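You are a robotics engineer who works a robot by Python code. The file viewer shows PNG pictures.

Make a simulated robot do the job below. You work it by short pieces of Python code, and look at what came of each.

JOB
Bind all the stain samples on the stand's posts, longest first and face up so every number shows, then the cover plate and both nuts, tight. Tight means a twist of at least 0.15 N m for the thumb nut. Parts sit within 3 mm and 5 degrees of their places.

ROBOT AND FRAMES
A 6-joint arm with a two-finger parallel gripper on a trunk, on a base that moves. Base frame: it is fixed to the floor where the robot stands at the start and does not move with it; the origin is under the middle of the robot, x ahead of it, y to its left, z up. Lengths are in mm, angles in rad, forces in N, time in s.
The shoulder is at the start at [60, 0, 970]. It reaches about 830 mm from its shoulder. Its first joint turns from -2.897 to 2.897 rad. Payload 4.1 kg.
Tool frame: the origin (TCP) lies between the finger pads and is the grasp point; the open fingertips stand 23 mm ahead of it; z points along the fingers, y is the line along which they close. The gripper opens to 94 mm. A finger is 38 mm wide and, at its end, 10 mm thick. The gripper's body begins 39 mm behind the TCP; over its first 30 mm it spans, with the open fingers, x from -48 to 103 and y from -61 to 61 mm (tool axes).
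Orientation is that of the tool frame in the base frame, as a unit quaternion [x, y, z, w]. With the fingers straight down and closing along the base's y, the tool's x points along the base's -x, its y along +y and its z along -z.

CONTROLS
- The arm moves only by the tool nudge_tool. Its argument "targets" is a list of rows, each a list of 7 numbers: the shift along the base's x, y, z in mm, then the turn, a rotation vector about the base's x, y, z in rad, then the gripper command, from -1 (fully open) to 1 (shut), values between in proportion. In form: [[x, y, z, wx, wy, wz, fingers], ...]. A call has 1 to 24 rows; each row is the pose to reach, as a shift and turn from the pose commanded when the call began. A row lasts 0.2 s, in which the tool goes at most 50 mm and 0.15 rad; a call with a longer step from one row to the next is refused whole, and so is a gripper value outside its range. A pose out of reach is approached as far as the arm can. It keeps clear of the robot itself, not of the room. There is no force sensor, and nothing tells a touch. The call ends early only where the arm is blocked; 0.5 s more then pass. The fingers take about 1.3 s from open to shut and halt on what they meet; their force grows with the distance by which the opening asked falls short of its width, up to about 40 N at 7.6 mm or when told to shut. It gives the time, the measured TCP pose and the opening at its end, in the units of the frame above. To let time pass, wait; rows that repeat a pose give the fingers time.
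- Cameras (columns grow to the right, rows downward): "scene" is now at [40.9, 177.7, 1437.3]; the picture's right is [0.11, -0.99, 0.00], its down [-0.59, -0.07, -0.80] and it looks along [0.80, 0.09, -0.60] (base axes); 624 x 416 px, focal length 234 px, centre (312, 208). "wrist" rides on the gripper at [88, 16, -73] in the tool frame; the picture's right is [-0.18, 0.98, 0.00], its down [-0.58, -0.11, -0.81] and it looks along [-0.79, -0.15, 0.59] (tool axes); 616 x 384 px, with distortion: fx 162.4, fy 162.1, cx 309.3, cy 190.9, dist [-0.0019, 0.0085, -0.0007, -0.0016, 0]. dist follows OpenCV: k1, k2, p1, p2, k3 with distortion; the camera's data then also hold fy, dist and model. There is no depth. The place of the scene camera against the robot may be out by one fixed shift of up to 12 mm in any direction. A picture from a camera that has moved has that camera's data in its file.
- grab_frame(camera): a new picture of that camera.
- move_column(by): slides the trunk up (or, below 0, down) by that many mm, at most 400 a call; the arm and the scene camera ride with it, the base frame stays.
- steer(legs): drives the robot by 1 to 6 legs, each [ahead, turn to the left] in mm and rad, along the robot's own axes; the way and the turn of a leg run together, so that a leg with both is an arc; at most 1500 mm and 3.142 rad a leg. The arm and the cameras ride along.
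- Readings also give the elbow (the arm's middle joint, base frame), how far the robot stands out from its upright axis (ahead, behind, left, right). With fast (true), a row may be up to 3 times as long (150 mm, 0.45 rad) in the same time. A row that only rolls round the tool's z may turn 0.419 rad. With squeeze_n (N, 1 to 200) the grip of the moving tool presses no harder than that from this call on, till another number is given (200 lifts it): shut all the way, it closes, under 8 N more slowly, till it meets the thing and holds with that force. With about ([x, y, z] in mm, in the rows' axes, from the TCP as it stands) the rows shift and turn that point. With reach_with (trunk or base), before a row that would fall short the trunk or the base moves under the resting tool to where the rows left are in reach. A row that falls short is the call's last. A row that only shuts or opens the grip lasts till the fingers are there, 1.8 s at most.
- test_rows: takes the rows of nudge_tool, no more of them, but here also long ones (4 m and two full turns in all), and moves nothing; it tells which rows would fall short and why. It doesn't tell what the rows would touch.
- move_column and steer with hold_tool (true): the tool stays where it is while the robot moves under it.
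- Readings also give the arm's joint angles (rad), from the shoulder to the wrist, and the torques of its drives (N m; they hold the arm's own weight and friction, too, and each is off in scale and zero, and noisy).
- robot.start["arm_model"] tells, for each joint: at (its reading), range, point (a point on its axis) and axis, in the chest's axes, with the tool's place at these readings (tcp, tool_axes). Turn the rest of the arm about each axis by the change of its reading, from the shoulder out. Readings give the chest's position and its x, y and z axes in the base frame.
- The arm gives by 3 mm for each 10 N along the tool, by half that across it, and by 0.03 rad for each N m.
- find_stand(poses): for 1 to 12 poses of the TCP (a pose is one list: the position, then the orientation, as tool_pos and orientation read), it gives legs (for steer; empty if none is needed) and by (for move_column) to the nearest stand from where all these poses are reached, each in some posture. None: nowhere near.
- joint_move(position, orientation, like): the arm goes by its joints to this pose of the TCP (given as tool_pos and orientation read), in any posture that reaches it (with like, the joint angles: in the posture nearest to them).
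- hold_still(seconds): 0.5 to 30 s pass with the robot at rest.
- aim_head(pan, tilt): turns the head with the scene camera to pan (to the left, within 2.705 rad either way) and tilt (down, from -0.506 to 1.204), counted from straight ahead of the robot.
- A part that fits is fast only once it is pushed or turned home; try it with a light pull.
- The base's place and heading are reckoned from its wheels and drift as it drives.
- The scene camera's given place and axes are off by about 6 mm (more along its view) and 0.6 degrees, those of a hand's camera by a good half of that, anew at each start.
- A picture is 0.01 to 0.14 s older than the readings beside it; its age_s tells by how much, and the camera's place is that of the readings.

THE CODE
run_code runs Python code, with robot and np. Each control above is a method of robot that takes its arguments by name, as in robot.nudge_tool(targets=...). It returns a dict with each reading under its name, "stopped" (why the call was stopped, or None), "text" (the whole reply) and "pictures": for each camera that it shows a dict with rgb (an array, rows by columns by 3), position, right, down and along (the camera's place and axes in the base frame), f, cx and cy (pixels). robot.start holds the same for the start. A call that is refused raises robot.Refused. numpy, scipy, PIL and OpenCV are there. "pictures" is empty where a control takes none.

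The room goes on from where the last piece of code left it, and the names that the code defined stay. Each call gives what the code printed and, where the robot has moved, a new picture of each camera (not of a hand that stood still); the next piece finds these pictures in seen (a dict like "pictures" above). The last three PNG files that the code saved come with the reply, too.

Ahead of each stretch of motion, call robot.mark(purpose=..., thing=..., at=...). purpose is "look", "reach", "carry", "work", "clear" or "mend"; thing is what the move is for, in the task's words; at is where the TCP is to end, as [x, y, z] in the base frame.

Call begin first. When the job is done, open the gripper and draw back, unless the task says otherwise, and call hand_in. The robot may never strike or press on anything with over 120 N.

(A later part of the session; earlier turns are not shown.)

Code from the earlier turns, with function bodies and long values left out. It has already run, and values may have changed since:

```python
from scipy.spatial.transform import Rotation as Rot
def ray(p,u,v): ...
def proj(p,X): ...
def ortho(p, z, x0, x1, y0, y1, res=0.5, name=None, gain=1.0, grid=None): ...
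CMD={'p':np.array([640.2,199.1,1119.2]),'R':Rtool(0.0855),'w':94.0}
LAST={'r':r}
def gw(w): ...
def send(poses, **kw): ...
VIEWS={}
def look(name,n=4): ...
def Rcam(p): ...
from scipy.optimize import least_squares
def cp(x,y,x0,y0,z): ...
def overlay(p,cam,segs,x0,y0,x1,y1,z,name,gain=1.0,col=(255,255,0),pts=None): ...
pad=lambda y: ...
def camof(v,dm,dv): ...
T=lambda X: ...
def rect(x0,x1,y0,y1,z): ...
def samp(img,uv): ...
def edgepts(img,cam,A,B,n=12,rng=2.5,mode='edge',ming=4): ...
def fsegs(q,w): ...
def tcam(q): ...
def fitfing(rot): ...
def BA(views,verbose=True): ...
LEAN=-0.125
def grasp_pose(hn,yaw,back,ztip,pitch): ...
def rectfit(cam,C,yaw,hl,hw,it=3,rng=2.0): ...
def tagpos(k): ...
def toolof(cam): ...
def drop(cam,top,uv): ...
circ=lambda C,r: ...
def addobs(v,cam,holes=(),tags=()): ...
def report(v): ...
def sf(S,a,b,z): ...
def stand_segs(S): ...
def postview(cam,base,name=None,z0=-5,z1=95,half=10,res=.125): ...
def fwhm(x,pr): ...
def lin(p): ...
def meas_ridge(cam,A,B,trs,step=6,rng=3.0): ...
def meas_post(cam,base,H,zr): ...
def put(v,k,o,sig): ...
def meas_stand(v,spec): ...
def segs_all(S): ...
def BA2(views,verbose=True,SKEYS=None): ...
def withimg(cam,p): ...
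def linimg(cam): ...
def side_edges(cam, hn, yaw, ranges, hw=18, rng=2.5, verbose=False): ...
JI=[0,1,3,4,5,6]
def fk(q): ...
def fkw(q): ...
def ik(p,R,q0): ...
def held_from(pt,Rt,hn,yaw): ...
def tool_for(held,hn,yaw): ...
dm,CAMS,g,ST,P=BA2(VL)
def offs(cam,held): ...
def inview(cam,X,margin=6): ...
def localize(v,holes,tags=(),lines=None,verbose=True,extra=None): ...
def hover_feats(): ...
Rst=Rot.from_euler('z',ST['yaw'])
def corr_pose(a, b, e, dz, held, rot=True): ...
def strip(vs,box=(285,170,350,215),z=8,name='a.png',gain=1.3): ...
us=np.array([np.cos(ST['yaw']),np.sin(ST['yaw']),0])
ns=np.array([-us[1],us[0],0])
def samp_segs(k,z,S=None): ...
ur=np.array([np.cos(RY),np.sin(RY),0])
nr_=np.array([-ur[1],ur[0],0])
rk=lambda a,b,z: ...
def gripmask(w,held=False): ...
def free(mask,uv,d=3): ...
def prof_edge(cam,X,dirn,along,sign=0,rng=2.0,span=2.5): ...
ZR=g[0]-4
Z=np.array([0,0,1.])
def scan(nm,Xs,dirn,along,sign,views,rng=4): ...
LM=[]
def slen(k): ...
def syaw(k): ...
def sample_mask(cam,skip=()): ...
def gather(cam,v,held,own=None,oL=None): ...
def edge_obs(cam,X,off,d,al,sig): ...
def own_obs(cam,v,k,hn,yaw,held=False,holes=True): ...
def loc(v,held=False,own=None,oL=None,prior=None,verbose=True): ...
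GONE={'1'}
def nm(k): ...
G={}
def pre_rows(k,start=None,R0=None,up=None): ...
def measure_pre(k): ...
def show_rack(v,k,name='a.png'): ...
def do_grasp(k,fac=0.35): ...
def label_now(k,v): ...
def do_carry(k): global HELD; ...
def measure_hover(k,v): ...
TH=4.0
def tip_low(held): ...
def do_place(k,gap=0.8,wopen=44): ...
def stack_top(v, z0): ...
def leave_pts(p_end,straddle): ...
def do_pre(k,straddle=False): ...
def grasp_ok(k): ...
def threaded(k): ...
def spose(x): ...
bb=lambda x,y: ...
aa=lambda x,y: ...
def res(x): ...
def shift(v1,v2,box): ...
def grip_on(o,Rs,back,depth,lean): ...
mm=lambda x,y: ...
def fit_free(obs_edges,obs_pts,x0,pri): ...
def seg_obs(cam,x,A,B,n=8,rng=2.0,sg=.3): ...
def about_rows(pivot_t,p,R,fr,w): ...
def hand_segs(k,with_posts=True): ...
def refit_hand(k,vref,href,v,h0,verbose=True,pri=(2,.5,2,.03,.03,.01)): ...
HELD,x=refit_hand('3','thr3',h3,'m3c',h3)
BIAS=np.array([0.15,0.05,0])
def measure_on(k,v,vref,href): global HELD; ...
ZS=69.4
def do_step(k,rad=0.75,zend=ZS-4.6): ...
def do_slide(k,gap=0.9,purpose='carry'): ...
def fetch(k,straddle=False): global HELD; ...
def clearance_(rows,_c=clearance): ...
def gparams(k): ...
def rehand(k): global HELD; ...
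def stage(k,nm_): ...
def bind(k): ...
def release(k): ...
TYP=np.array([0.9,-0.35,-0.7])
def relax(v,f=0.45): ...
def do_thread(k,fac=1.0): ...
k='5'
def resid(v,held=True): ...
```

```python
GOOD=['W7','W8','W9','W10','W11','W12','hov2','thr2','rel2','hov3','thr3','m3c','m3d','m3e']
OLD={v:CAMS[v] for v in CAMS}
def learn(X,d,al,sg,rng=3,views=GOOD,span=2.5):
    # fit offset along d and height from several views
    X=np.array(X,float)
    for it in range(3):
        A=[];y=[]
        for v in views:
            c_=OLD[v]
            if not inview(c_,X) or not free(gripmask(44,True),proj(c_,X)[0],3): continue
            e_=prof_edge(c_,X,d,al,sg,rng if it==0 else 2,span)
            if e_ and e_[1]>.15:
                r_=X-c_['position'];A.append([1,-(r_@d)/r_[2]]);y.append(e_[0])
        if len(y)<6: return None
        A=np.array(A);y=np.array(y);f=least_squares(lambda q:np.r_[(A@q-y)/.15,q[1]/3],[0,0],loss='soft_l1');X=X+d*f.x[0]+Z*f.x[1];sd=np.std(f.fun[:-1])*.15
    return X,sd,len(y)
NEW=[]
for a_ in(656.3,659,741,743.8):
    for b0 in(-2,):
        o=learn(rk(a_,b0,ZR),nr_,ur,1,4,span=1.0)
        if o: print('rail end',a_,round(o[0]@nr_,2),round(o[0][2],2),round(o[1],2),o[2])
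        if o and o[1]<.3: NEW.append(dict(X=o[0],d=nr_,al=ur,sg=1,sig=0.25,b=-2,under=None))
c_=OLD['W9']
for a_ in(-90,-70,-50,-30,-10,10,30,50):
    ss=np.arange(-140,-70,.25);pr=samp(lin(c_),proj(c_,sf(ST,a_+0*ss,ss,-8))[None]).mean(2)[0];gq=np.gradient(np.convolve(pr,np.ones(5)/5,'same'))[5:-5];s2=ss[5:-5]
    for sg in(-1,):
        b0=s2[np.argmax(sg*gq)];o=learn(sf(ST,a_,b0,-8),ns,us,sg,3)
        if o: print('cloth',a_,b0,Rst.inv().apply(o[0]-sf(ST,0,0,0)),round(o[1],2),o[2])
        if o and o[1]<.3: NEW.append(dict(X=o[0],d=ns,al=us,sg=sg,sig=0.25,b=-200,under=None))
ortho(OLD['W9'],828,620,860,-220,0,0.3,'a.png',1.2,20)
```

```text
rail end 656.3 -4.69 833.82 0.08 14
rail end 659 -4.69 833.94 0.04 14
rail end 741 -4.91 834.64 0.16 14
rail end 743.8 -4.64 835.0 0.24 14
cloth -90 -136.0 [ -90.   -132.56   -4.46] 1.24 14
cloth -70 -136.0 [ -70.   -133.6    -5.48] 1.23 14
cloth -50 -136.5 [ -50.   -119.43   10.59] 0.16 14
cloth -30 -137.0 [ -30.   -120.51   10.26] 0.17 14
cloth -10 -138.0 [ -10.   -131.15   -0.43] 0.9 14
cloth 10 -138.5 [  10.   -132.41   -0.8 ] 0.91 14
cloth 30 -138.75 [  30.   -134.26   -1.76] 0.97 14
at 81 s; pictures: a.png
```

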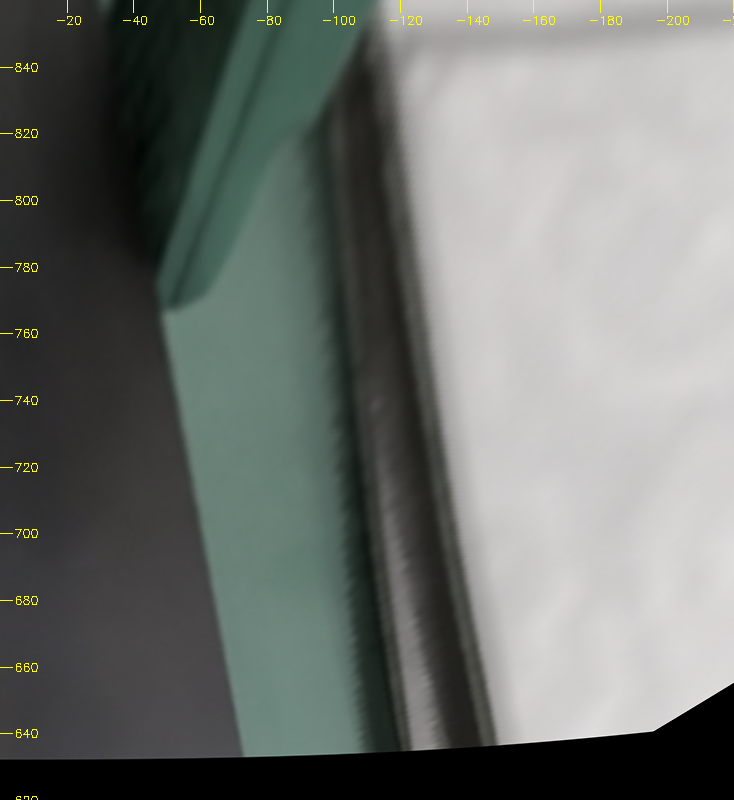

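```python
NEW=[l for l in NEW if l['b']==-2]
for a_ in(-90,-75,-60,-45,-30,-15,0,15,30):
    o=learn(sf(ST,a_,-120,10.4),ns,us,-1,3.5)
    if o: print('cloth',a_,Rst.inv().apply(o[0]-sf(ST,0,0,0)),round(o[1],2),o[2])
    if o and o[1]<.3: NEW.append(dict(X=o[0],d=ns,al=us,sg=-1,sig=0.3,b=-200,under=None))
LM+=NEW
def post_lat(cam,ztop,a_=0):
    # sideways place of the post in front of the white label, from its two silhouette edges
    base=sf(ST,a_,0,0);o=cam['position'];out=[]
    for t in(18.5,21,30,32.5):
        X=sf(ST,t,0,ztop);z=o[2]+(X[2]-o[2])*((base-o)@us)/((X-o)@us)-ST['z']
        if z>84.5: continue
        im=postview(cam,base,z0=z-.4,z1=z+.4,half=9);pr=((np.clip(im,0,255)/255)**2.2).mean((0,2));x=np.linspace(-9,9,len(pr))
        gq=np.gradient(np.convolve(pr,np.ones(5)/5,'same'));e=[]
        for sg in(-1,1):
            m=(sg*x>2.2)&(sg*x<6);w=np.clip(sg*gq,0,None)*m;w=np.clip(w-.5*w.max(),0,None);e.append((w*x).sum()/(w.sum()+1e-12))
        if 6<e[1]-e[0]<9: out.append(-(e[0]+e[1])/2)
    return out
G0=set(GONE)
for v,gone in(('W8','1'),('W10','1'),('W11','1'),('hov2','12'),('thr3','123'),('m3d','123'),('m3e','123'),('thr4','1234'),('stp4','1234'),('hov5','12345'),('thr5','12345'),('stp5','12345')):
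    GONE.clear();GONE.update(gone);P6={k_:P.pop(k_) for k_ in('6f','6t')};Pn=P['6n'];
    _g=gather
    cam=None
    def gather(cam,v,held,own=None,oL=None,_g=_g):
        pts,L=_g(cam,v,held,own,oL);return [p_ for p_ in pts if p_[0].startswith('nut')],L
    P.update(P6);cam=loc(v,held=True,verbose=False);gather=_g
    f_=lambda c:(toolof(c)[0]+toolof(c)[1].apply([-70,0,27]))
    print(v,Rst.inv().apply(f_(cam)-f_(OLD[v])),1e3*(toolof(cam)[1]*toolof(OLD[v])[1].inv()).as_rotvec(),'post',np.round(post_lat(cam,f_(cam)[2]-ST['z']),2))
GONE.clear();GONE.update(G0)
```

```text
cloth -90 [ -90.   -117.44   11.94] 0.14 14
cloth -75 [ -75.   -118.15   11.28] 0.15 14
cloth -60 [ -60.   -118.89   10.87] 0.16 14
cloth -45 [ -45.   -119.61   10.57] 0.17 14
cloth -30 [ -30.   -120.47   10.34] 0.18 14
cloth -15 [ -15.   -121.47   10.02] 0.19 14
cloth 0 [  -0.   -121.96   10.21] 0.19 14
cloth 15 [  15.   -122.86   10.02] 0.2 14
cloth 30 [  30.   -124.51    8.84] 0.2 12
W8 [ 0.03 -0.04 -0.08] [ 0.4   0.2  -0.01] post []
W10 [-0.09  0.    0.08] [-0.45  0.51 -0.71] post [0.18 0.12 0.31 0.31]
W11 [-0.07  0.03  0.01] [-0.01  0.54 -0.19] post [0.11 0.05 0.2  0.18]
hov2 [0.   0.06 0.03] [-0.66 -0.01 -0.4 ] post []
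thr3 [-0.03  0.07 -0.06] [-0.58 -0.9  -0.82] post []
m3d [-0.02  0.05 -0.06] [-0.47 -0.49 -0.88] post [-0.04 -0.1   0.22  0.21]
m3e [-0.06  0.02  0.04] [-0.26  0.   -0.54] post [-0.04 -0.02  0.12  0.1 ]
thr4 [-0.01  0.01  0.01] [-0.21  0.12 -0.29] post [-0.06 -0.18]
stp4 [ 0.02  0.04 -0.12] [ 0.2  -0.32 -0.43] post [-0.12 -0.38  0.17  0.05]
hov5 [ 0.08 -0.21 -0.03] [-0.1   0.14  0.56] post []
thr5 [-0.03 -0.21  0.09] [-0.12  0.52  0.15] post [-0.35 -0.42]
stp5 [-0.03  0.03  0.11] [-0.24  0.11  0.08] post [-0.11  0.14  0.6 ]
at 81 s; pictures: none, as the robot has not moved
```

```python
_loc=loc
def loc(v,held=False,own=None,oL=None,prior=None,verbose=True): return _loc(v,held,own,None,prior,verbose)
BIAS=np.array([0.1,0.05,0])
HERR=np.array([1.1,-0.5,-0.7])
k='6';a,b,e=fetch(k);bind(k)
```

```text
clearance [5.1, 16.8, 27.5, 28.5, 44.5, 69.4, 99.3, 124.1, 135.3]
t 83.4 stopped None pos [746.3, 213.3, 875.4] err [-0.67 -1.75 -3.86] rot err(mrad) [0.83 2.83 1.29] w 43.8 tq [-0.88, -18.14, 0.22, -3.92, 0.08, -0.15, 0.01]
pre6 dv [ 0.4   1.06 -0.31 -0.12 -0.16 -2.21 -0.03  0.55 -6.18] sd [0.09 0.15 0.11 0.45 0.79 0.37] rms 0.90 ['7f', '7n', '8f', '8n', '8t', 'nutn'] 31 ['n', 'f', 'l', 't'] 18
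pre6 vision-cmd [-1.63 -1.25 -3.87] [-0.03  3.88  1.35] reading-cmd [-0.67 -1.75 -3.86]
sample 6 [794.11 220.94 838.64] 0.1103 in tool [-44.47   1.61  42.43]
t 85.6 stopped None pos [746.7, 217.3, 857.4] err [-0.27  1.1  -1.3 ] rot err(mrad) [2.81 2.56 4.78] w 35.1 tq [-0.77, -17.54, -0.11, -3.61, 0.0, -0.08, 0.07]
grip6 dv [-0.09 -0.77 -2.14  0.79 -1.02 -0.39  0.18  0.93  6.11] sd [0.09 0.16 0.12 0.43 0.92 0.36] rms 0.94 ['7f', '7n', '8f', '8n', '8t', 'nutf', 'nutn'] 26 ['n', 'f', 'l', 't'] 8
grip6 vision-cmd [-0.77 -0.08 -1.7 ] [ 1.38 -0.19  2.22] reading-cmd [-0.27  1.1  -1.3 ]
in tool [-45.71   0.32  24.36] yaw in tool 0.0046 depth 4.45 shift [0.18 0.93 0.  ]
label [25.2  -0.05] [20.5 32.1]
t 88.1 stopped None pos [695.2, -2.1, 949.7] err [ 2.98 -1.97  0.1 ] rot err(mrad) [ 2.07 -3.44 -2.69] w 35.1 tq [-0.97, -16.12, -0.35, -4.66, 0.11, 0.0, 0.03]
hov6 dv [ 0.41  1.39 -0.47  0.4   0.09  0.38] sd [0.17 0.22 0.17 0.7  0.87 0.72] rms 0.51 ['nutf', 'nutn'] 56
hov6 vision-cmd [ 1.97 -1.22  0.68] [ 3.22 -2.97 -3.97] reading-cmd [ 2.98 -1.97  0.1 ]
near hole [ 0.79 -0.96 96.05] far hole [ 0.79 -1.11 96.22] rot mrad [ 2.64 -3.5  -2.97]
label [25.23 -0.08] [20.4 32.2]
slip [ 0.03 -0.03]
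in-hand change [ 0.22 -0.02 -0.13  0.29 -2.02  0.04] sd [0.08 0.11 0.08 2.57 0.92 1.11] n 34 rms 0.55
near hole [ 1.   -0.98 95.92] far hole [ 1.   -1.12 96.2 ] rot mrad [ 2.93 -5.53 -2.93]
t 89.6 stopped None pos [692.8, -2.2, 923.9] err [ 1.18 -2.6  -1.96] rot err(mrad) [ 4.06 -3.26 -2.56] w 35.1 tq [-0.79, -15.16, -0.11, -4.3, 0.09, -0.1, 0.0]
thr6 dv [ 1.41 -0.67 -0.38  0.72 -0.32 -2.52] sd [0.16 0.23 0.16 0.69 0.85 0.89] rms 0.63 ['nutf', 'nutn'] 62
thr6 vision-cmd [ 1.88 -0.92 -0.33] [ 3.91 -1.53 -3.48] reading-cmd [ 1.18 -2.6  -1.96]
in-hand change [-0.02  0.04  0.03  0.03  0.09  0.38] sd [0.1  0.11 0.09 4.81 0.99 1.03] n 33 rms 0.85
near hole [ 0.43  0.05 71.14] far hole [ 0.43 -0.06 71.34] rot mrad [ 3.89 -4.14 -2.06]
t 91.6 stopped None pos [692.2, -1.1, 916.8] err [ 0.89 -1.49 -2.62] rot err(mrad) [ 2.07 -3.44 -2.69] w 35.1 tq [-1.48, -16.11, -0.32, -3.96, 0.08, -0.06, 0.04]
stp6 dv [ 2.07 -0.11 -0.12 -0.29  0.11 -0.24] sd [0.13 0.18 0.15 0.57 0.8  0.68] rms 0.60 ['nutf', 'nutn'] 62
stp6 vision-cmd [ 1.59 -0.36 -1.48] [ 3.75 -2.09 -4.52] reading-cmd [ 0.89 -1.49 -2.62]
in-hand change [-0.04  0.02  0.02  1.67  0.3   0.08] sd [0.1  0.11 0.09 4.73 0.98 1.03] n 32 rms 0.16
near hole [-0.08  0.66 63.6 ] far hole [-0.08  0.5  63.81] rot mrad [ 5.3  -4.37 -3.02]
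t 93.1 stopped None pos [693.3, 0.1, 882.6] err [ 1.85 -0.05 -0.81] rot err(mrad) [ 2.07 -3.44 -2.69] w 35.1 tq [-1.46, -15.92, -0.31, -3.5, 0.03, -0.17, 0.01]
low6 dv [ 1.23 -1.34 -0.87  1.33  0.55 -1.8 ] sd [0.12 0.13 0.13 0.38 0.82 0.48] rms 0.78 ['8n', 'nutf', 'nutn'] 56
low6 vision-cmd [ 2.36 -0.46 -1.04] [ 4.99  0.15 -3.39] reading-cmd [ 1.85 -0.05 -0.81]
in-hand change [ -2.86   0.4    2.22 -11.72  33.93   2.94] sd [0.17 0.19 0.15 9.13 1.38 1.86] n 30 rms 2.17
near hole [-2.14  0.63 30.15] far hole [-2.17  0.68 28.57] rot mrad [-4.77 31.54  1.15]
Traceback (most recent call last):
  File "code61", line 6, in <module>
    k='6';a,b,e=fetch(k);bind(k)
                         ~~~~^^^
  File "code56", line 16, in bind
    do_slide(k);a,b,e,x=stage(k,'low');assert abs(x[4])<.012,'slide'
                                              ^^^^^^^^^^^^^^
AssertionError: slide
at 93 s; pictures: scene, wrist, a.png
```

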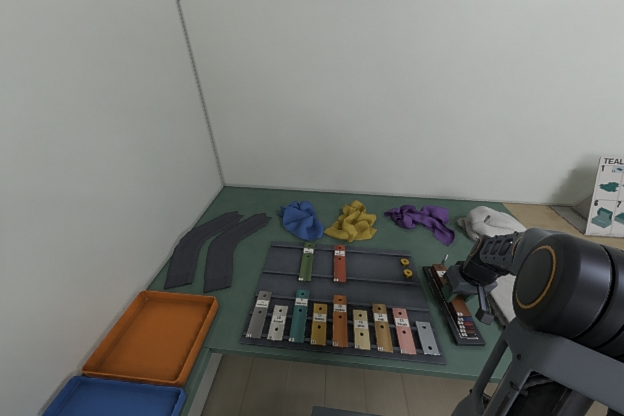

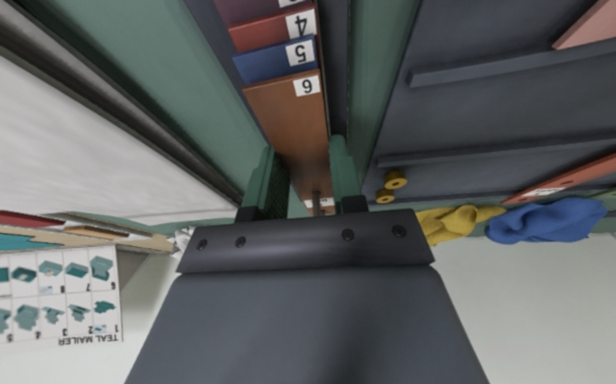

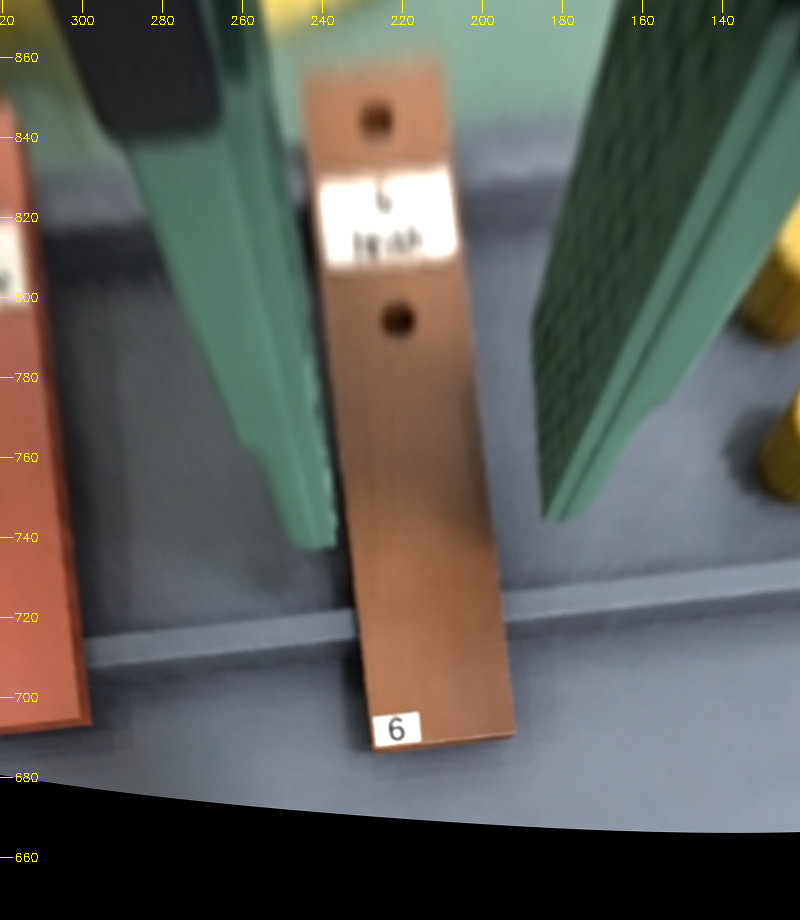

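```python
import inspect
def refit_hand(k,vref,href,v,h0,verbose=True,pri=(2,.5,2,.03,.03,.01),rngs=(2.2,1.5)):
    tc=tcam(dm);img0=lin(VIEWS[vref]);img1=lin(VIEWS[v]);model=[];gm=gripmask(35)
    for A,B,n_,_ in hand_segs(k):
        A=np.array(A,float);B=np.array(B,float);W=lambda X:href[0]+href[1].apply(X)
        for t,uv,nn,gq in edgepts(img0,tc,W(A),W(B),n=n_,rng=2.2,ming=2):
            if not free(gm,uv,0): continue
            o,d=ray(tc,*uv);nz=href[1].apply([0,0,1]);X=o+d*((href[0]-o)@nz)/(d@nz);model.append((href[1].inv().apply(X-href[0]),(B-A)/np.linalg.norm(B-A)))
    pose=lambda x:(h0[0]+h0[1].apply(x[:3]),h0[1]*Rot.from_rotvec(x[3:]))
    x=np.zeros(6)
    for rg in rngs:
        o,R=pose(x);ob=[]
        for X,dr in model:
            E_=edgepts(img1,tc,o+R.apply(X),o+R.apply(X+dr*.1),n=1,rng=rg,ming=2)
            if E_: ob.append((X,E_[0][1],E_[0][2]))
        Xs,uv,nn=map(np.array,zip(*ob))
        f=least_squares(lambda x:np.r_[((proj(tc,pose(x)[0]+pose(x)[1].apply(Xs))-uv)*nn).sum(1)/.15,x/pri],x,loss='soft_l1',x_scale=[1,1,1,.01,.01,.01]);x=f.x
    rms=np.sqrt(np.mean(f.fun**2))
    if verbose: print('in-hand change',x*[1,1,1,1e3,1e3,1e3],'n',len(ob),'of',len(model),'rms %.2f'%rms)
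    if len(ob)<.7*len(model): print('FEW EDGES FOUND');x=x.copy();return pose(x),np.r_[x[:4],1,x[5]]
    return pose(x),x
HELD,x=refit_hand('6','hov6',G['6']['h2'],'low6',G['6']['h2']);offs(CAMS['low6'],HELD)
strip(['stp6','low6'],(230,40,360,220),5)
```

```text
in-hand change [-0.14  0.07  0.15 -0.24  0.34  0.31] n 34 of 34 rms 0.53
near hole [ 0.63  0.25 28.03] far hole [ 0.63  0.15 28.16] rot mrad [ 4.98 -2.43 -2.04]
at 93 s; pictures: a.png
```

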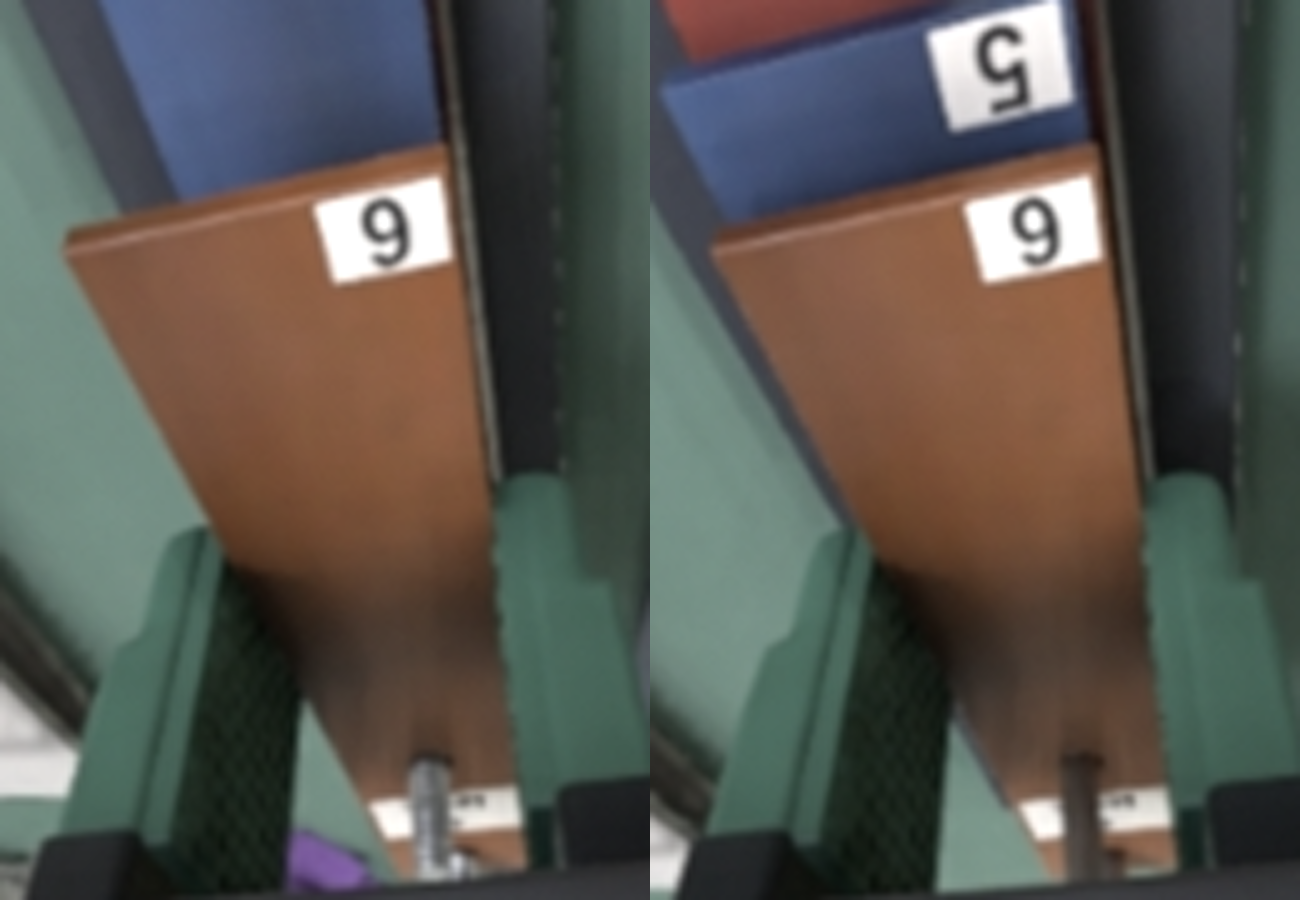

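```python
release('6')
HERR=np.array([1.3,-0.6,-0.5]);TYP=np.array([1.3,-0.4,-0.7])
k='7';a,b,e=fetch(k);bind(k)
```

```text
t 93.8 stopped None pos [693.3, 0.2, 882.2] err [ 1.85  0.05 -1.21] rot err(mrad) [ 2.07 -3.44 -2.69] w 43.8 tq [-0.88, -16.14, -0.19, -3.84, 0.04, -0.05, 0.02]
stack top [23.91 23.7 ] expected 24
clearance [8.2, 21.9, 26.8, 34.3, 58.1, 93.2, 133.6, 175.2, 217.3]
t 96.8 stopped None pos [724.3, 431.3, 877.1] err [ 1.49  1.24 -2.16] rot err(mrad) [0.94 0.84 1.28] w 43.8 tq [-1.03, -21.93, -0.02, -4.19, 0.0, -0.17, -0.01]
pre7 dv [ 0.11  0.65 -0.32  0.44  0.08 -3.33  0.09  0.12  4.78] sd [0.15 0.22 0.21 0.53 0.89 0.37] rms 0.81 ['8n', '8t', 'nutf'] 33 ['n', 'f', 'l', 't'] 26
pre7 vision-cmd [ 0.46  1.38 -1.18] [0.14 1.74 1.71] reading-cmd [ 1.49  1.24 -2.16]
sample 7 [770.07 435.51 838.64] 0.1091 in tool [-41.75  -1.23  44.92]
t 98.8 stopped None pos [724.3, 429.4, 857.8] err [ 2.32 -0.25  0.31] rot err(mrad) [ 1.4   3.64 -4.01] w 34.9 tq [-1.2, -21.3, -0.17, -4.63, -0.15, -0.05, 0.08]
grip7 dv [ 0.16  0.12 -1.13  0.13  1.15 -0.57  1.26 -0.46 -1.11] sd [0.18 0.29 0.27 0.5  1.28 0.39] rms 0.95 ['8n', '8t', 'nutf'] 25 ['n', 'f', 'l', 't'] 5
grip7 vision-cmd [ 0.46  0.08 -0.46] [ 0.69  4.94 -3.92] reading-cmd [ 2.32 -0.25  0.31]
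in tool [-46.6    0.18  24.19] yaw in tool 0.0037 depth 4.44 shift [ 1.26 -0.46  0.  ]
label [25.32 -0.  ] [21.3 32.4]
t 102.2 stopped None pos [693.7, 2.9, 949.1] err [ 2.43  2.97 -0.33] rot err(mrad) [ 0.38  0.29 -3.67] w 34.9 tq [-0.81, -14.94, 0.08, -4.76, 0.04, -0.12, 0.04]
hov7 dv [ 0.06  0.   -0.43  1.09  0.13 -1.5 ] sd [0.17 0.25 0.16 0.78 0.85 0.85] rms 0.52 ['nutf', 'nutn'] 60
hov7 vision-cmd [ 1.73  1.48 -0.48] [-0.61 -0.16 -1.21] reading-cmd [ 2.43  2.97 -0.33]
near hole [ 0.8   1.95 94.52] far hole [ 0.8   1.94 94.53] rot mrad [-0.63 -0.05 -0.21]
label [25.38  0.  ] [21.4 32.4]
slip [0.06 0.01]
in-hand change [ 0.18 -0.   -0.09 -0.38 -1.32  0.05] n 32 of 32 rms 0.58
near hole [ 0.98  1.95 94.44] far hole [ 0.98  1.94 94.51] rot mrad [-1.01 -1.37 -0.16]
t 103.6 stopped None pos [691.7, 0.1, 925.6] err [ 0.76  1.34 -1.15] rot err(mrad) [-1.25 -3.86 -3.81] w 34.9 tq [-0.7, -14.76, -0.13, -4.23, -0.17, 0.16, 0.07]
thr7 dv [ 1.16 -0.44 -0.94 -0.25  0.75 -0.39] sd [0.15 0.2  0.17 0.6  0.95 0.68] rms 0.54 ['nutf', 'nutn'] 62
thr7 vision-cmd [ 1.17  0.86 -0.85] [ 0.13 -1.89 -2.29] reading-cmd [ 0.76  1.34 -1.15]
in-hand change [-0.03  0.06  0.11  0.48 -0.79  0.44] n 31 of 32 rms 0.62
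near hole [-0.22  0.36 71.6 ] far hole [-0.22  0.32 71.79] rot mrad [-0.12 -3.99 -0.8 ]
t 105.5 stopped None pos [691.7, -1.5, 919.6] err [ 0.43 -0.06 -0.26] rot err(mrad) [-1.55 -1.88 -1.81] w 34.9 tq [-0.74, -15.4, -0.24, -4.37, -0.01, -0.03, 0.0]
stp7 dv [ 1.24 -1.25  0.92  0.02 -0.19 -1.31] sd [0.15 0.21 0.15 0.62 0.8  0.82] rms 0.65 ['nutf', 'nutn'] 62
stp7 vision-cmd [ 1.27  0.01 -0.15] [-0.32 -1.26 -1.32] reading-cmd [ 0.43 -0.06 -0.26]
in-hand change [-0.1   0.01  0.04  2.19  0.95 -0.  ] n 31 of 32 rms 0.47
near hole [-0.1 -0.7 65.4] far hole [-0.1  -0.69 65.52] rot mrad [ 1.74 -2.34  0.17]
t 107.0 stopped None pos [691.8, -1.0, 886.3] err [0.5  0.06 0.21] rot err(mrad) [-1.85  0.09  0.19] w 34.9 tq [-0.6, -17.08, 0.15, -3.9, -0.14, -0.22, 0.08]
low7 dv [ 1.2  -0.52  0.12  0.91  0.67 -0.43] sd [0.12 0.12 0.14 0.38 0.84 0.44] rms 0.73 ['8n', 'nutf', 'nutn'] 59
low7 vision-cmd [ 2.35 -0.53 -0.34] [0.72 1.4  0.28] reading-cmd [0.5  0.06 0.21]
in-hand change [-0.74  0.23  0.64 -7.66  6.02  2.37] n 31 of 32 rms 1.14
near hole [ 0.18 -0.72 31.97] far hole [ 0.18 -0.51 31.66] rot mrad [-4.42  6.1   4.15]
t 107.8 stopped None pos [691.7, -1.0, 886.3] err [0.4  0.06 0.21] rot err(mrad) [-1.85  0.09  0.19] w 44.3 tq [-1.18, -16.47, -0.04, -4.0, 0.0, -0.1, 0.04]
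stack top [27.43 27.41] expected 28
at 108 s; pictures: scene, wrist, a.png
```

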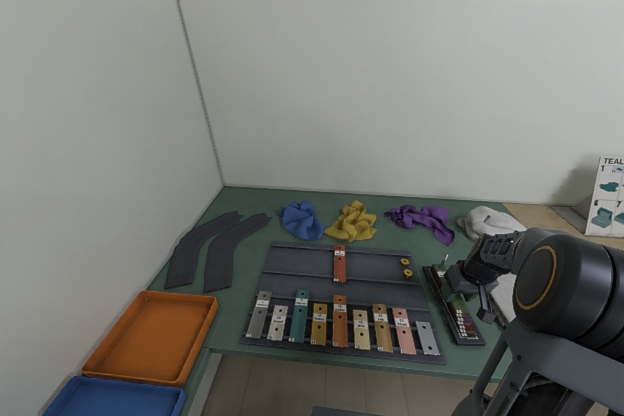

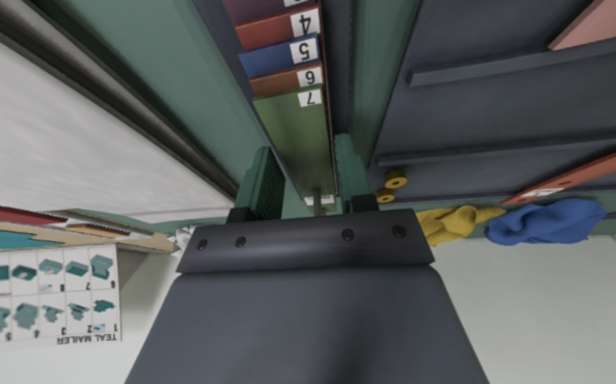

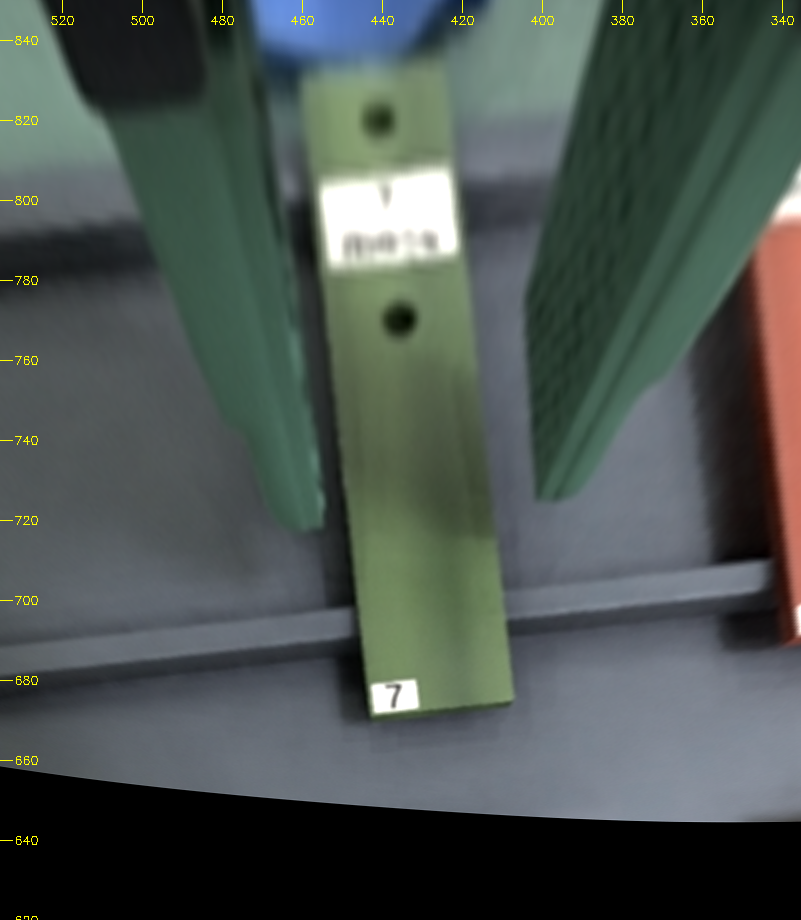

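```python
for k_ in '134678':
    d=P[k_+'f']-P[k_+'n'];d/=np.linalg.norm(d);t=P[k_+'t']-P[k_+'n'];print(k_,round(t@d+slen(k_),2),round(t@[-d[1],d[0],0],2))
_own=own_obs
def own_obs(cam,v,k,hn,yaw,held=False,holes=True):
    pts,L=_own(cam,v,k,hn,yaw,held,holes)
    return [(a,np.array([-(slen(k)-4.6),11.6]),c,0.3) if a=='t' else (a,b,c,d) for a,b,c,d in pts],L
k='8';a,b,e=fetch(k);bind(k)
```

```text
1 4.27 11.08
3 4.36 10.63
4 4.34 11.69
6 4.47 12.59
7 4.2 11.42
8 4.41 12.03
clearance [10.1, 23.8, 27.1, 31.8, 54.5, 85.1, 122.4, 160.4, 198.9]
t 110.5 stopped None pos [735.1, 321.8, 877.5] err [ 0.24 -1.07 -1.76] rot err(mrad) [-0.92  0.74 -0.83] w 44.3 tq [-1.2, -18.35, -0.13, -4.44, -0.01, -0.19, 0.05]
pre8 dv [ 0.31  0.44 -0.15 -0.29  3.02 -3.02 -0.06  0.85 -2.7 ] sd [0.14 0.49 0.33 0.78 1.58 0.64] rms 0.82 ['nutf', 'nutn'] 53 ['n', 'f', 'l', 't'] 20
pre8 vision-cmd [-0.89  0.23 -1.99] [-3.72  4.92 -0.31] reading-cmd [ 0.24 -1.07 -1.76]
sample 8 [781.97 329.06 838.64] 0.1104 in tool [-43.41   0.74  44.12]
t 112.6 stopped None pos [735.7, 323.6, 857.0] err [ 1.2  -0.05 -0.86] rot err(mrad) [-4.36 -1.27 -0.36] w 34.9 tq [-1.07, -18.69, -0.15, -4.12, 0.05, 0.04, 0.03]
grip8 dv [-0.    0.85 -0.51  0.2  -0.72 -1.34  0.11  0.68  4.57] sd [0.16 0.46 0.26 0.69 1.06 0.7 ] rms 0.57 ['nutf', 'nutn'] 44 ['n', 'f', 'l', 't'] 4
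grip8 vision-cmd [-0.39  0.43 -1.17] [-1.81 -0.13  1.71] reading-cmd [ 1.2  -0.05 -0.86]
in tool [-45.63   0.26  24.04] yaw in tool 0.0027 depth 4.76 shift [0.11 0.68 0.  ]
label [25.2  -0.12] [20.2 32.3]
t 115.5 stopped None pos [693.4, -1.0, 947.2] err [ 1.26 -0.99 -1.88] rot err(mrad) [ 1.33 -3.13 -0.61] w 34.9 tq [-1.49, -15.05, 0.02, -4.63, -0.07, -0.13, 0.03]
hov8 dv [-0.02 -0.56 -0.22  0.01  0.13 -0.57] sd [0.16 0.21 0.16 0.66 0.87 0.72] rms 0.52 ['nutf', 'nutn'] 58
hov8 vision-cmd [ 1.34 -1.26 -1.43] [ 2.16 -2.85 -1.77] reading-cmd [ 1.26 -0.99 -1.88]
near hole [-0.02 -0.67 93.73] far hole [-0.02 -0.71 93.89] rot mrad [ 1.61 -3.19 -0.77]
label [25.17 -0.19] [20.3 32.4]
slip [-0.03 -0.07]
in-hand change [-0.01  0.02  0.03 -0.27  0.8   0.14] n 30 of 30 rms 0.29
near hole [-0.03 -0.65 93.76] far hole [-0.03 -0.68 93.88] rot mrad [ 1.34 -2.39 -0.63]
t 117.0 stopped None pos [693.9, -1.1, 926.5] err [ 1.74 -1.43 -0.14] rot err(mrad) [ 1.33 -3.13 -0.61] w 34.9 tq [-1.13, -15.1, -0.2, -4.15, 0.04, -0.1, 0.07]
thr8 dv [ 1.61 -1.61 -0.7   0.65 -0.44 -0.9 ] sd [0.15 0.21 0.16 0.66 0.87 0.77] rms 0.60 ['nutf', 'nutn'] 61
thr8 vision-cmd [ 1.84 -1.58  0.03] [ 1.68 -2.74 -1.89] reading-cmd [ 1.74 -1.43 -0.14]
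in-hand change [-0.04  0.09  0.05  1.71 -0.05  1.05] n 30 of 30 rms 0.21
near hole [ 0.43 -0.65 72.81] far hole [ 0.43 -0.64 72.92] rot mrad [ 2.59 -2.25  0.3 ]
t 118.9 stopped None pos [692.3, 0.3, 917.1] err [ 0.54 -0.59 -1.47] rot err(mrad) [ 1.33 -3.13 -0.61] w 34.9 tq [-1.18, -15.07, 0.08, -4.22, 0.12, -0.07, 0.04]
stp8 dv [ 1.82 -1.1  -0.17  0.69 -0.59 -1.05] sd [0.15 0.21 0.16 0.65 0.88 0.81] rms 0.56 ['nutf', 'nutn'] 61
stp8 vision-cmd [ 1.49 -0.99 -1.07] [ 2.25 -1.73 -1.69] reading-cmd [ 0.54 -0.59 -1.47]
in-hand change [-0.02  0.07  0.16 -0.52 -1.98  0.62] n 29 of 30 rms 0.32
near hole [-0.13  0.71 63.77] far hole [-0.13  0.77 63.94] rot mrad [ 2.81 -3.35  1.12]
t 120.1 stopped None pos [691.8, 1.1, 889.6] err [-0.13  0.53 -1.47] rot err(mrad) [ 1.33 -3.13 -0.61] w 34.9 tq [-0.86, -16.04, 0.23, -4.07, 0.06, -0.17, 0.05]
low8 dv [ 0.54 -0.11 -0.53  0.75  1.8  -0.7 ] sd [0.13 0.2  0.18 0.61 1.08 0.79] rms 0.63 ['nutf', 'nutn'] 56
low8 vision-cmd [ 1.57 -1.79 -1.39] [ 2.36 -2.14 -1.87] reading-cmd [-0.13  0.53 -1.47]
in-hand change [-0.04  0.03  0.03  2.35 -0.08  0.26] n 30 of 30 rms 0.36
near hole [-0.12 -0.41 36.  ] far hole [-0.12 -0.35 36.19] rot mrad [ 5.19 -3.85  1.21]
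t 120.8 stopped None pos [691.8, 1.1, 889.4] err [-0.13  0.53 -1.67] rot err(mrad) [ 1.33 -3.13 -0.61] w 44.2 tq [-1.14, -16.16, 0.02, -4.38, 0.02, -0.06, 0.04]
stack top [31.26 31.3 ] expected 32
at 121 s; pictures: scene, wrist, a.png
```

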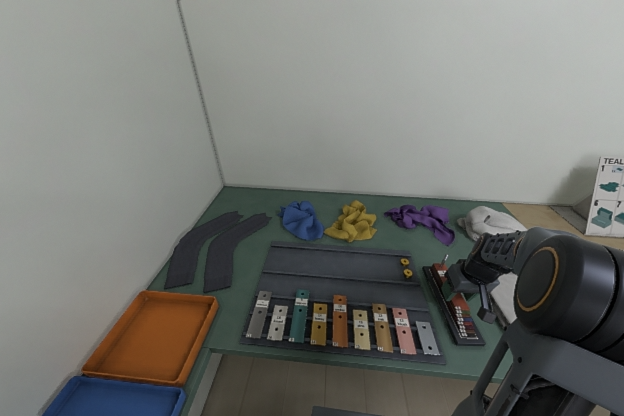

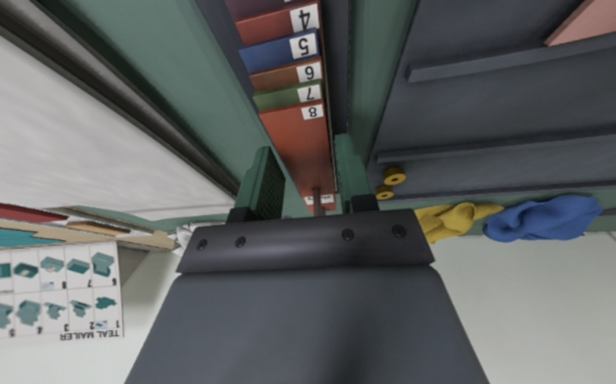

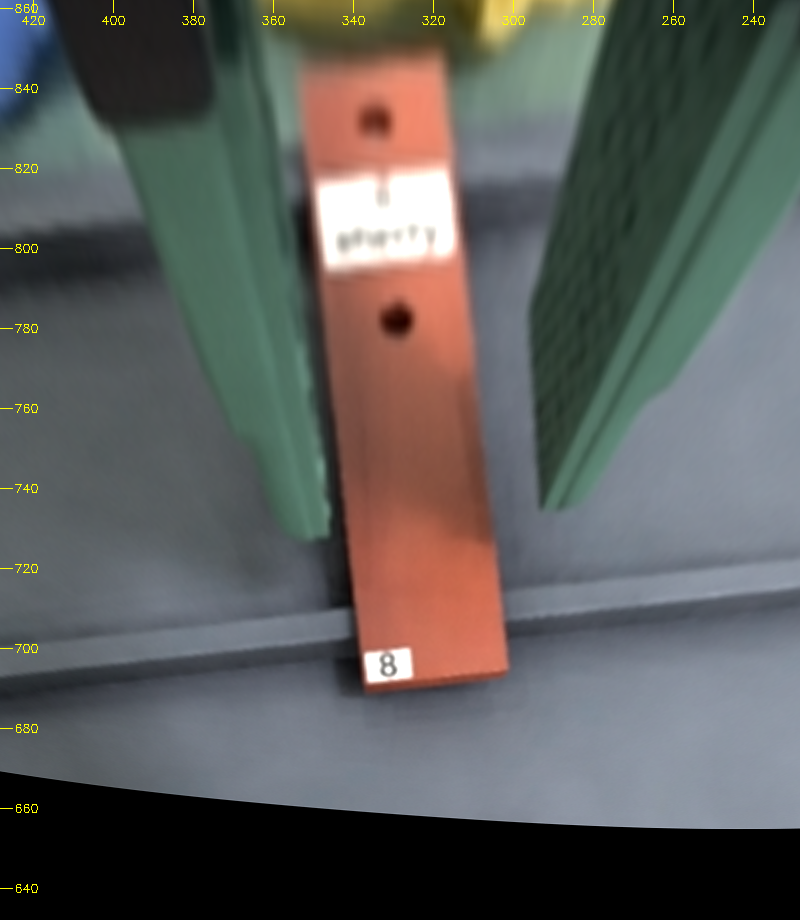

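```python
def gparams(k):
    if k!='c' and int(k)<=8: return 45.3,LEAN,4.5
    return float(P[k+'n']@ur-575),LEAN2,4.8
for LEAN2 in(LEAN,0.0):
  for k_ in ['9','10','11','12','13','14','15','16','c']:
    back,pitch,depth=gparams(k_);p,R=grasp_pose(P[k_+'n'],0.111,back,g[0]-5,pitch)
    row=lambda p:list(map(float,p-CMD['p']))+list(map(float,(R*CMD['R'].inv()).as_rotvec()))+[gw(44)]
    t=robot.test_rows(targets=[[0,0,60,0,0,0,gw(44)],row(p+[0,0,60]),row(p)])
    print(LEAN2,k_,round(back,1),p.round(0),ik(p,R,LAST['r']['joint angles'])[JI].round(2),t['text'][:200])
```

```text
-0.125 9 44.3 [530. 409. 856.] [-0.81  0.21  2.23 -0.15  0.61  0.9 ] every row is in reach
-0.125 10 36.5 [542. 301. 856.] [-0.53  0.04  2.46 -0.12  0.53  0.6 ] every row is in reach
-0.125 11 28.4 [519. 516. 856.] [-0.99  0.42  1.92 -0.15  0.74  1.07] every row is in reach
-0.125 12 20.6 [554. 194. 856.] [-0.14 -0.05  2.57 -0.03  0.5   0.14] would fall short: row 3 (row 3: joint 3 at its end (1 is at the shoulder); short by 7.0 mm and 0.0 rad; the last pose is in reach with the trunk moved by -50.0 mm; with reach_with the robot looks for 
-0.125 13 12.6 [560. 140. 856.] [ 0.08 -0.05  2.57  0.03  0.5  -0.13] every row is in reach
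-0.125 14 4.2 [536. 355. 856.] [-0.68  0.12  2.36 -0.14  0.57  0.77] every row is in reach
-0.125 15 -3.6 [548. 248. 856.] [-0.35 -0.02  2.53 -0.08  0.51  0.39] every row is in reach
-0.125 16 -11.9 [525. 462. 856.] [-0.91  0.31  2.09 -0.16  0.67  1.  ] every row is in reach
-0.125 c -20.0 [566.  86. 856.] [ 0.29 -0.02  2.53  0.08  0.51 -0.39] every row is in reach
0.0 9 44.3 [533. 409. 857.] [-0.76  0.26  2.17 -0.    0.72  0.73] every row is in reach
0.0 10 36.5 [545. 302. 857.] [-0.49  0.1   2.38 -0.    0.66  0.46] every row is in reach
0.0 11 28.4 [521. 517. 857.] [-0.94  0.46  1.85  0.    0.83  0.91] every row is in reach
0.0 12 20.6 [557. 195. 857.] [-0.13  0.01  2.49 -0.    0.64  0.1 ] every row is in reach
0.0 13 12.6 [563. 141. 857.] [ 0.07  0.01  2.49 -0.    0.64 -0.1 ] every row is in reach
0.0 14 4.2 [539. 355. 857.] [-0.64  0.17  2.29 -0.    0.68  0.61] every row is in reach
0.0 15 -3.6 [551. 248. 857.] [-0.32  0.04  2.45 -0.    0.65  0.29] every row is in reach
0.0 16 -11.9 [527. 462. 857.] [-0.86  0.35  2.02  0.    0.77  0.83] every row is in reach
0.0 c -20.0 [569.  87. 857.] [ 0.27  0.04  2.45 -0.    0.65 -0.29] every row is in reach
at 121 s; pictures: scene, wrist
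```

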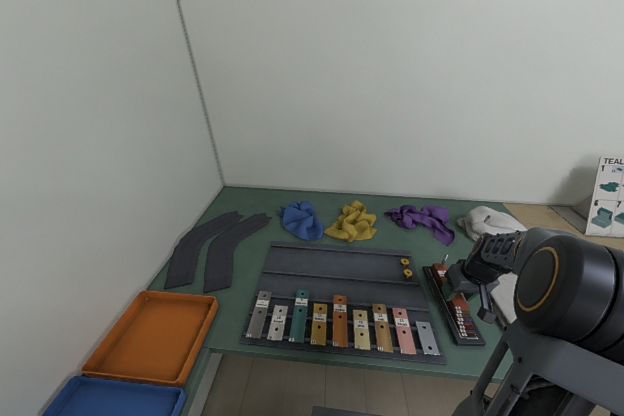

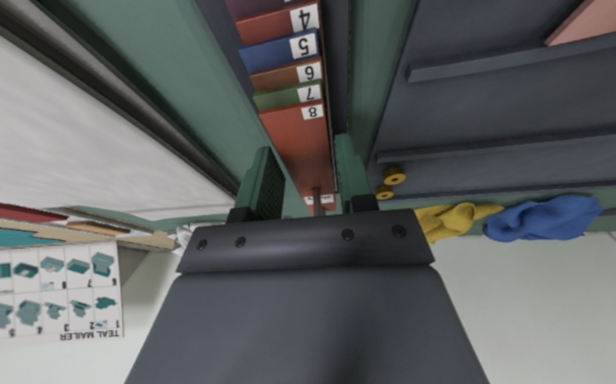

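```python
def gparams(k):
    n_=int(k) if k!='c' else 17
    if n_<=8: return 45.3,LEAN,4.5
    return (float(P[k+'n']@ur-575.2),)+((LEAN,4.5) if n_<=11 else (0.0,5.8))
_gather=gather
def gather(cam,v,held,own=None,oL=None):
    pts,L=_gather(cam,v,held,own,oL);return [p_ for p_ in pts if p_[0].startswith('nut') or p_[0] in TRUST],L
TRUST=set()
def clearance(rows,held=None):
    pts=np.array([sf(ST,a,0,z) for a in(0,50) for z in np.arange(21,87.1,3)]);prev=(CMD['p'],CMD['R'],CMD['w']);out=[]
    for row in rows:
        m=1e9
        for f in(.25,.5,.75,1):
            p=prev[0]+(row[0]-prev[0])*f;R=row[1];w=row[2] if row[2]>0 else 35;X=R.inv().apply(pts-p)
            bx=[(X,[-19,w/2,-39],[19,w/2+15,23]),(X,[-19,-w/2-15,-39],[19,-w/2,23]),(X,[-48,-61,-110],[103,61,-39])]
            if held: bx.append((held[1].inv().apply(X-held[0]),[-100,-18,-4],[64,18,0]))
            for j,(Y,lo,hi) in enumerate(bx):
                dd=np.maximum(np.maximum(np.array(lo)-Y,Y-np.array(hi)),0)
                hz=np.maximum(np.hypot(dd[:,0],dd[:,1])-4,0);m=min(m,np.hypot(hz,dd[:,2]).min())
        out.append(round(float(m),1));prev=row
    return out
k='9';do_pre(k)
scan('railE near',[rk(543.4,b_,ZR) for b_ in(213,267,321,375,429)],ur,nr_,1,['pre9'],3)
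scan('railE far',[rk(551.1,b_,ZR) for b_ in(213,267,321,375,429)],ur,nr_,-1,['pre9'],3)
scan('railD near',[rk(599.05,b_,ZR) for b_ in(213,267,321,375,429)],ur,nr_,1,['pre9'],3)
scan('railD far',[rk(606.4,b_,ZR) for b_ in(213,267,321,375,429)],ur,nr_,-1,['pre9'],3)
```

```text
clearance [16.6, 28.4, 26.8, 34.4, 62.0, 91.4, 128.1, 167.3, 207.6]
t 124.0 stopped None pos [531.2, 405.7, 876.9] err [-0.19 -2.87 -2.36] rot err(mrad) [0.94 0.84 1.28] w 44.2 tq [-0.85, -13.23, -0.1, -3.69, 0.02, -0.09, 0.0]
pre9 dv [-0.14 -0.95 -1.56  0.29  0.08 -0.16  0.44  1.39 -6.86] sd [0.43 1.1  0.32 0.96 0.96 0.98] rms 1.80 [] 7 ['n', 'f', 'l', 't'] 13
pre9 vision-cmd [-0.81 -2.29 -1.87] [-2.03  4.43  3.52] reading-cmd [-0.19 -2.87 -2.36]
sample 9 [577.78 415.16 838.64] 0.1097 in tool [-42.91   3.49  44.22]
railE near pre9   1.20(2.0)   0.84(1.9)   0.66(1.7)   0.38(1.6)   0.27(1.5)
railE far pre9   0.92(2.3)   0.59(2.6)   0.38(2.4)   0.24(2.1)  -0.01(1.8)
railD near pre9   0.68(2.0)   0.30(2.2)   0.39(2.1)      -       -0.09(1.8)
railD far pre9   0.51(1.8)   0.41(2.2)  -0.03(2.1)   0.90(0.2)  -0.43(1.7)
at 124 s; pictures: scene, wrist, a.png
```

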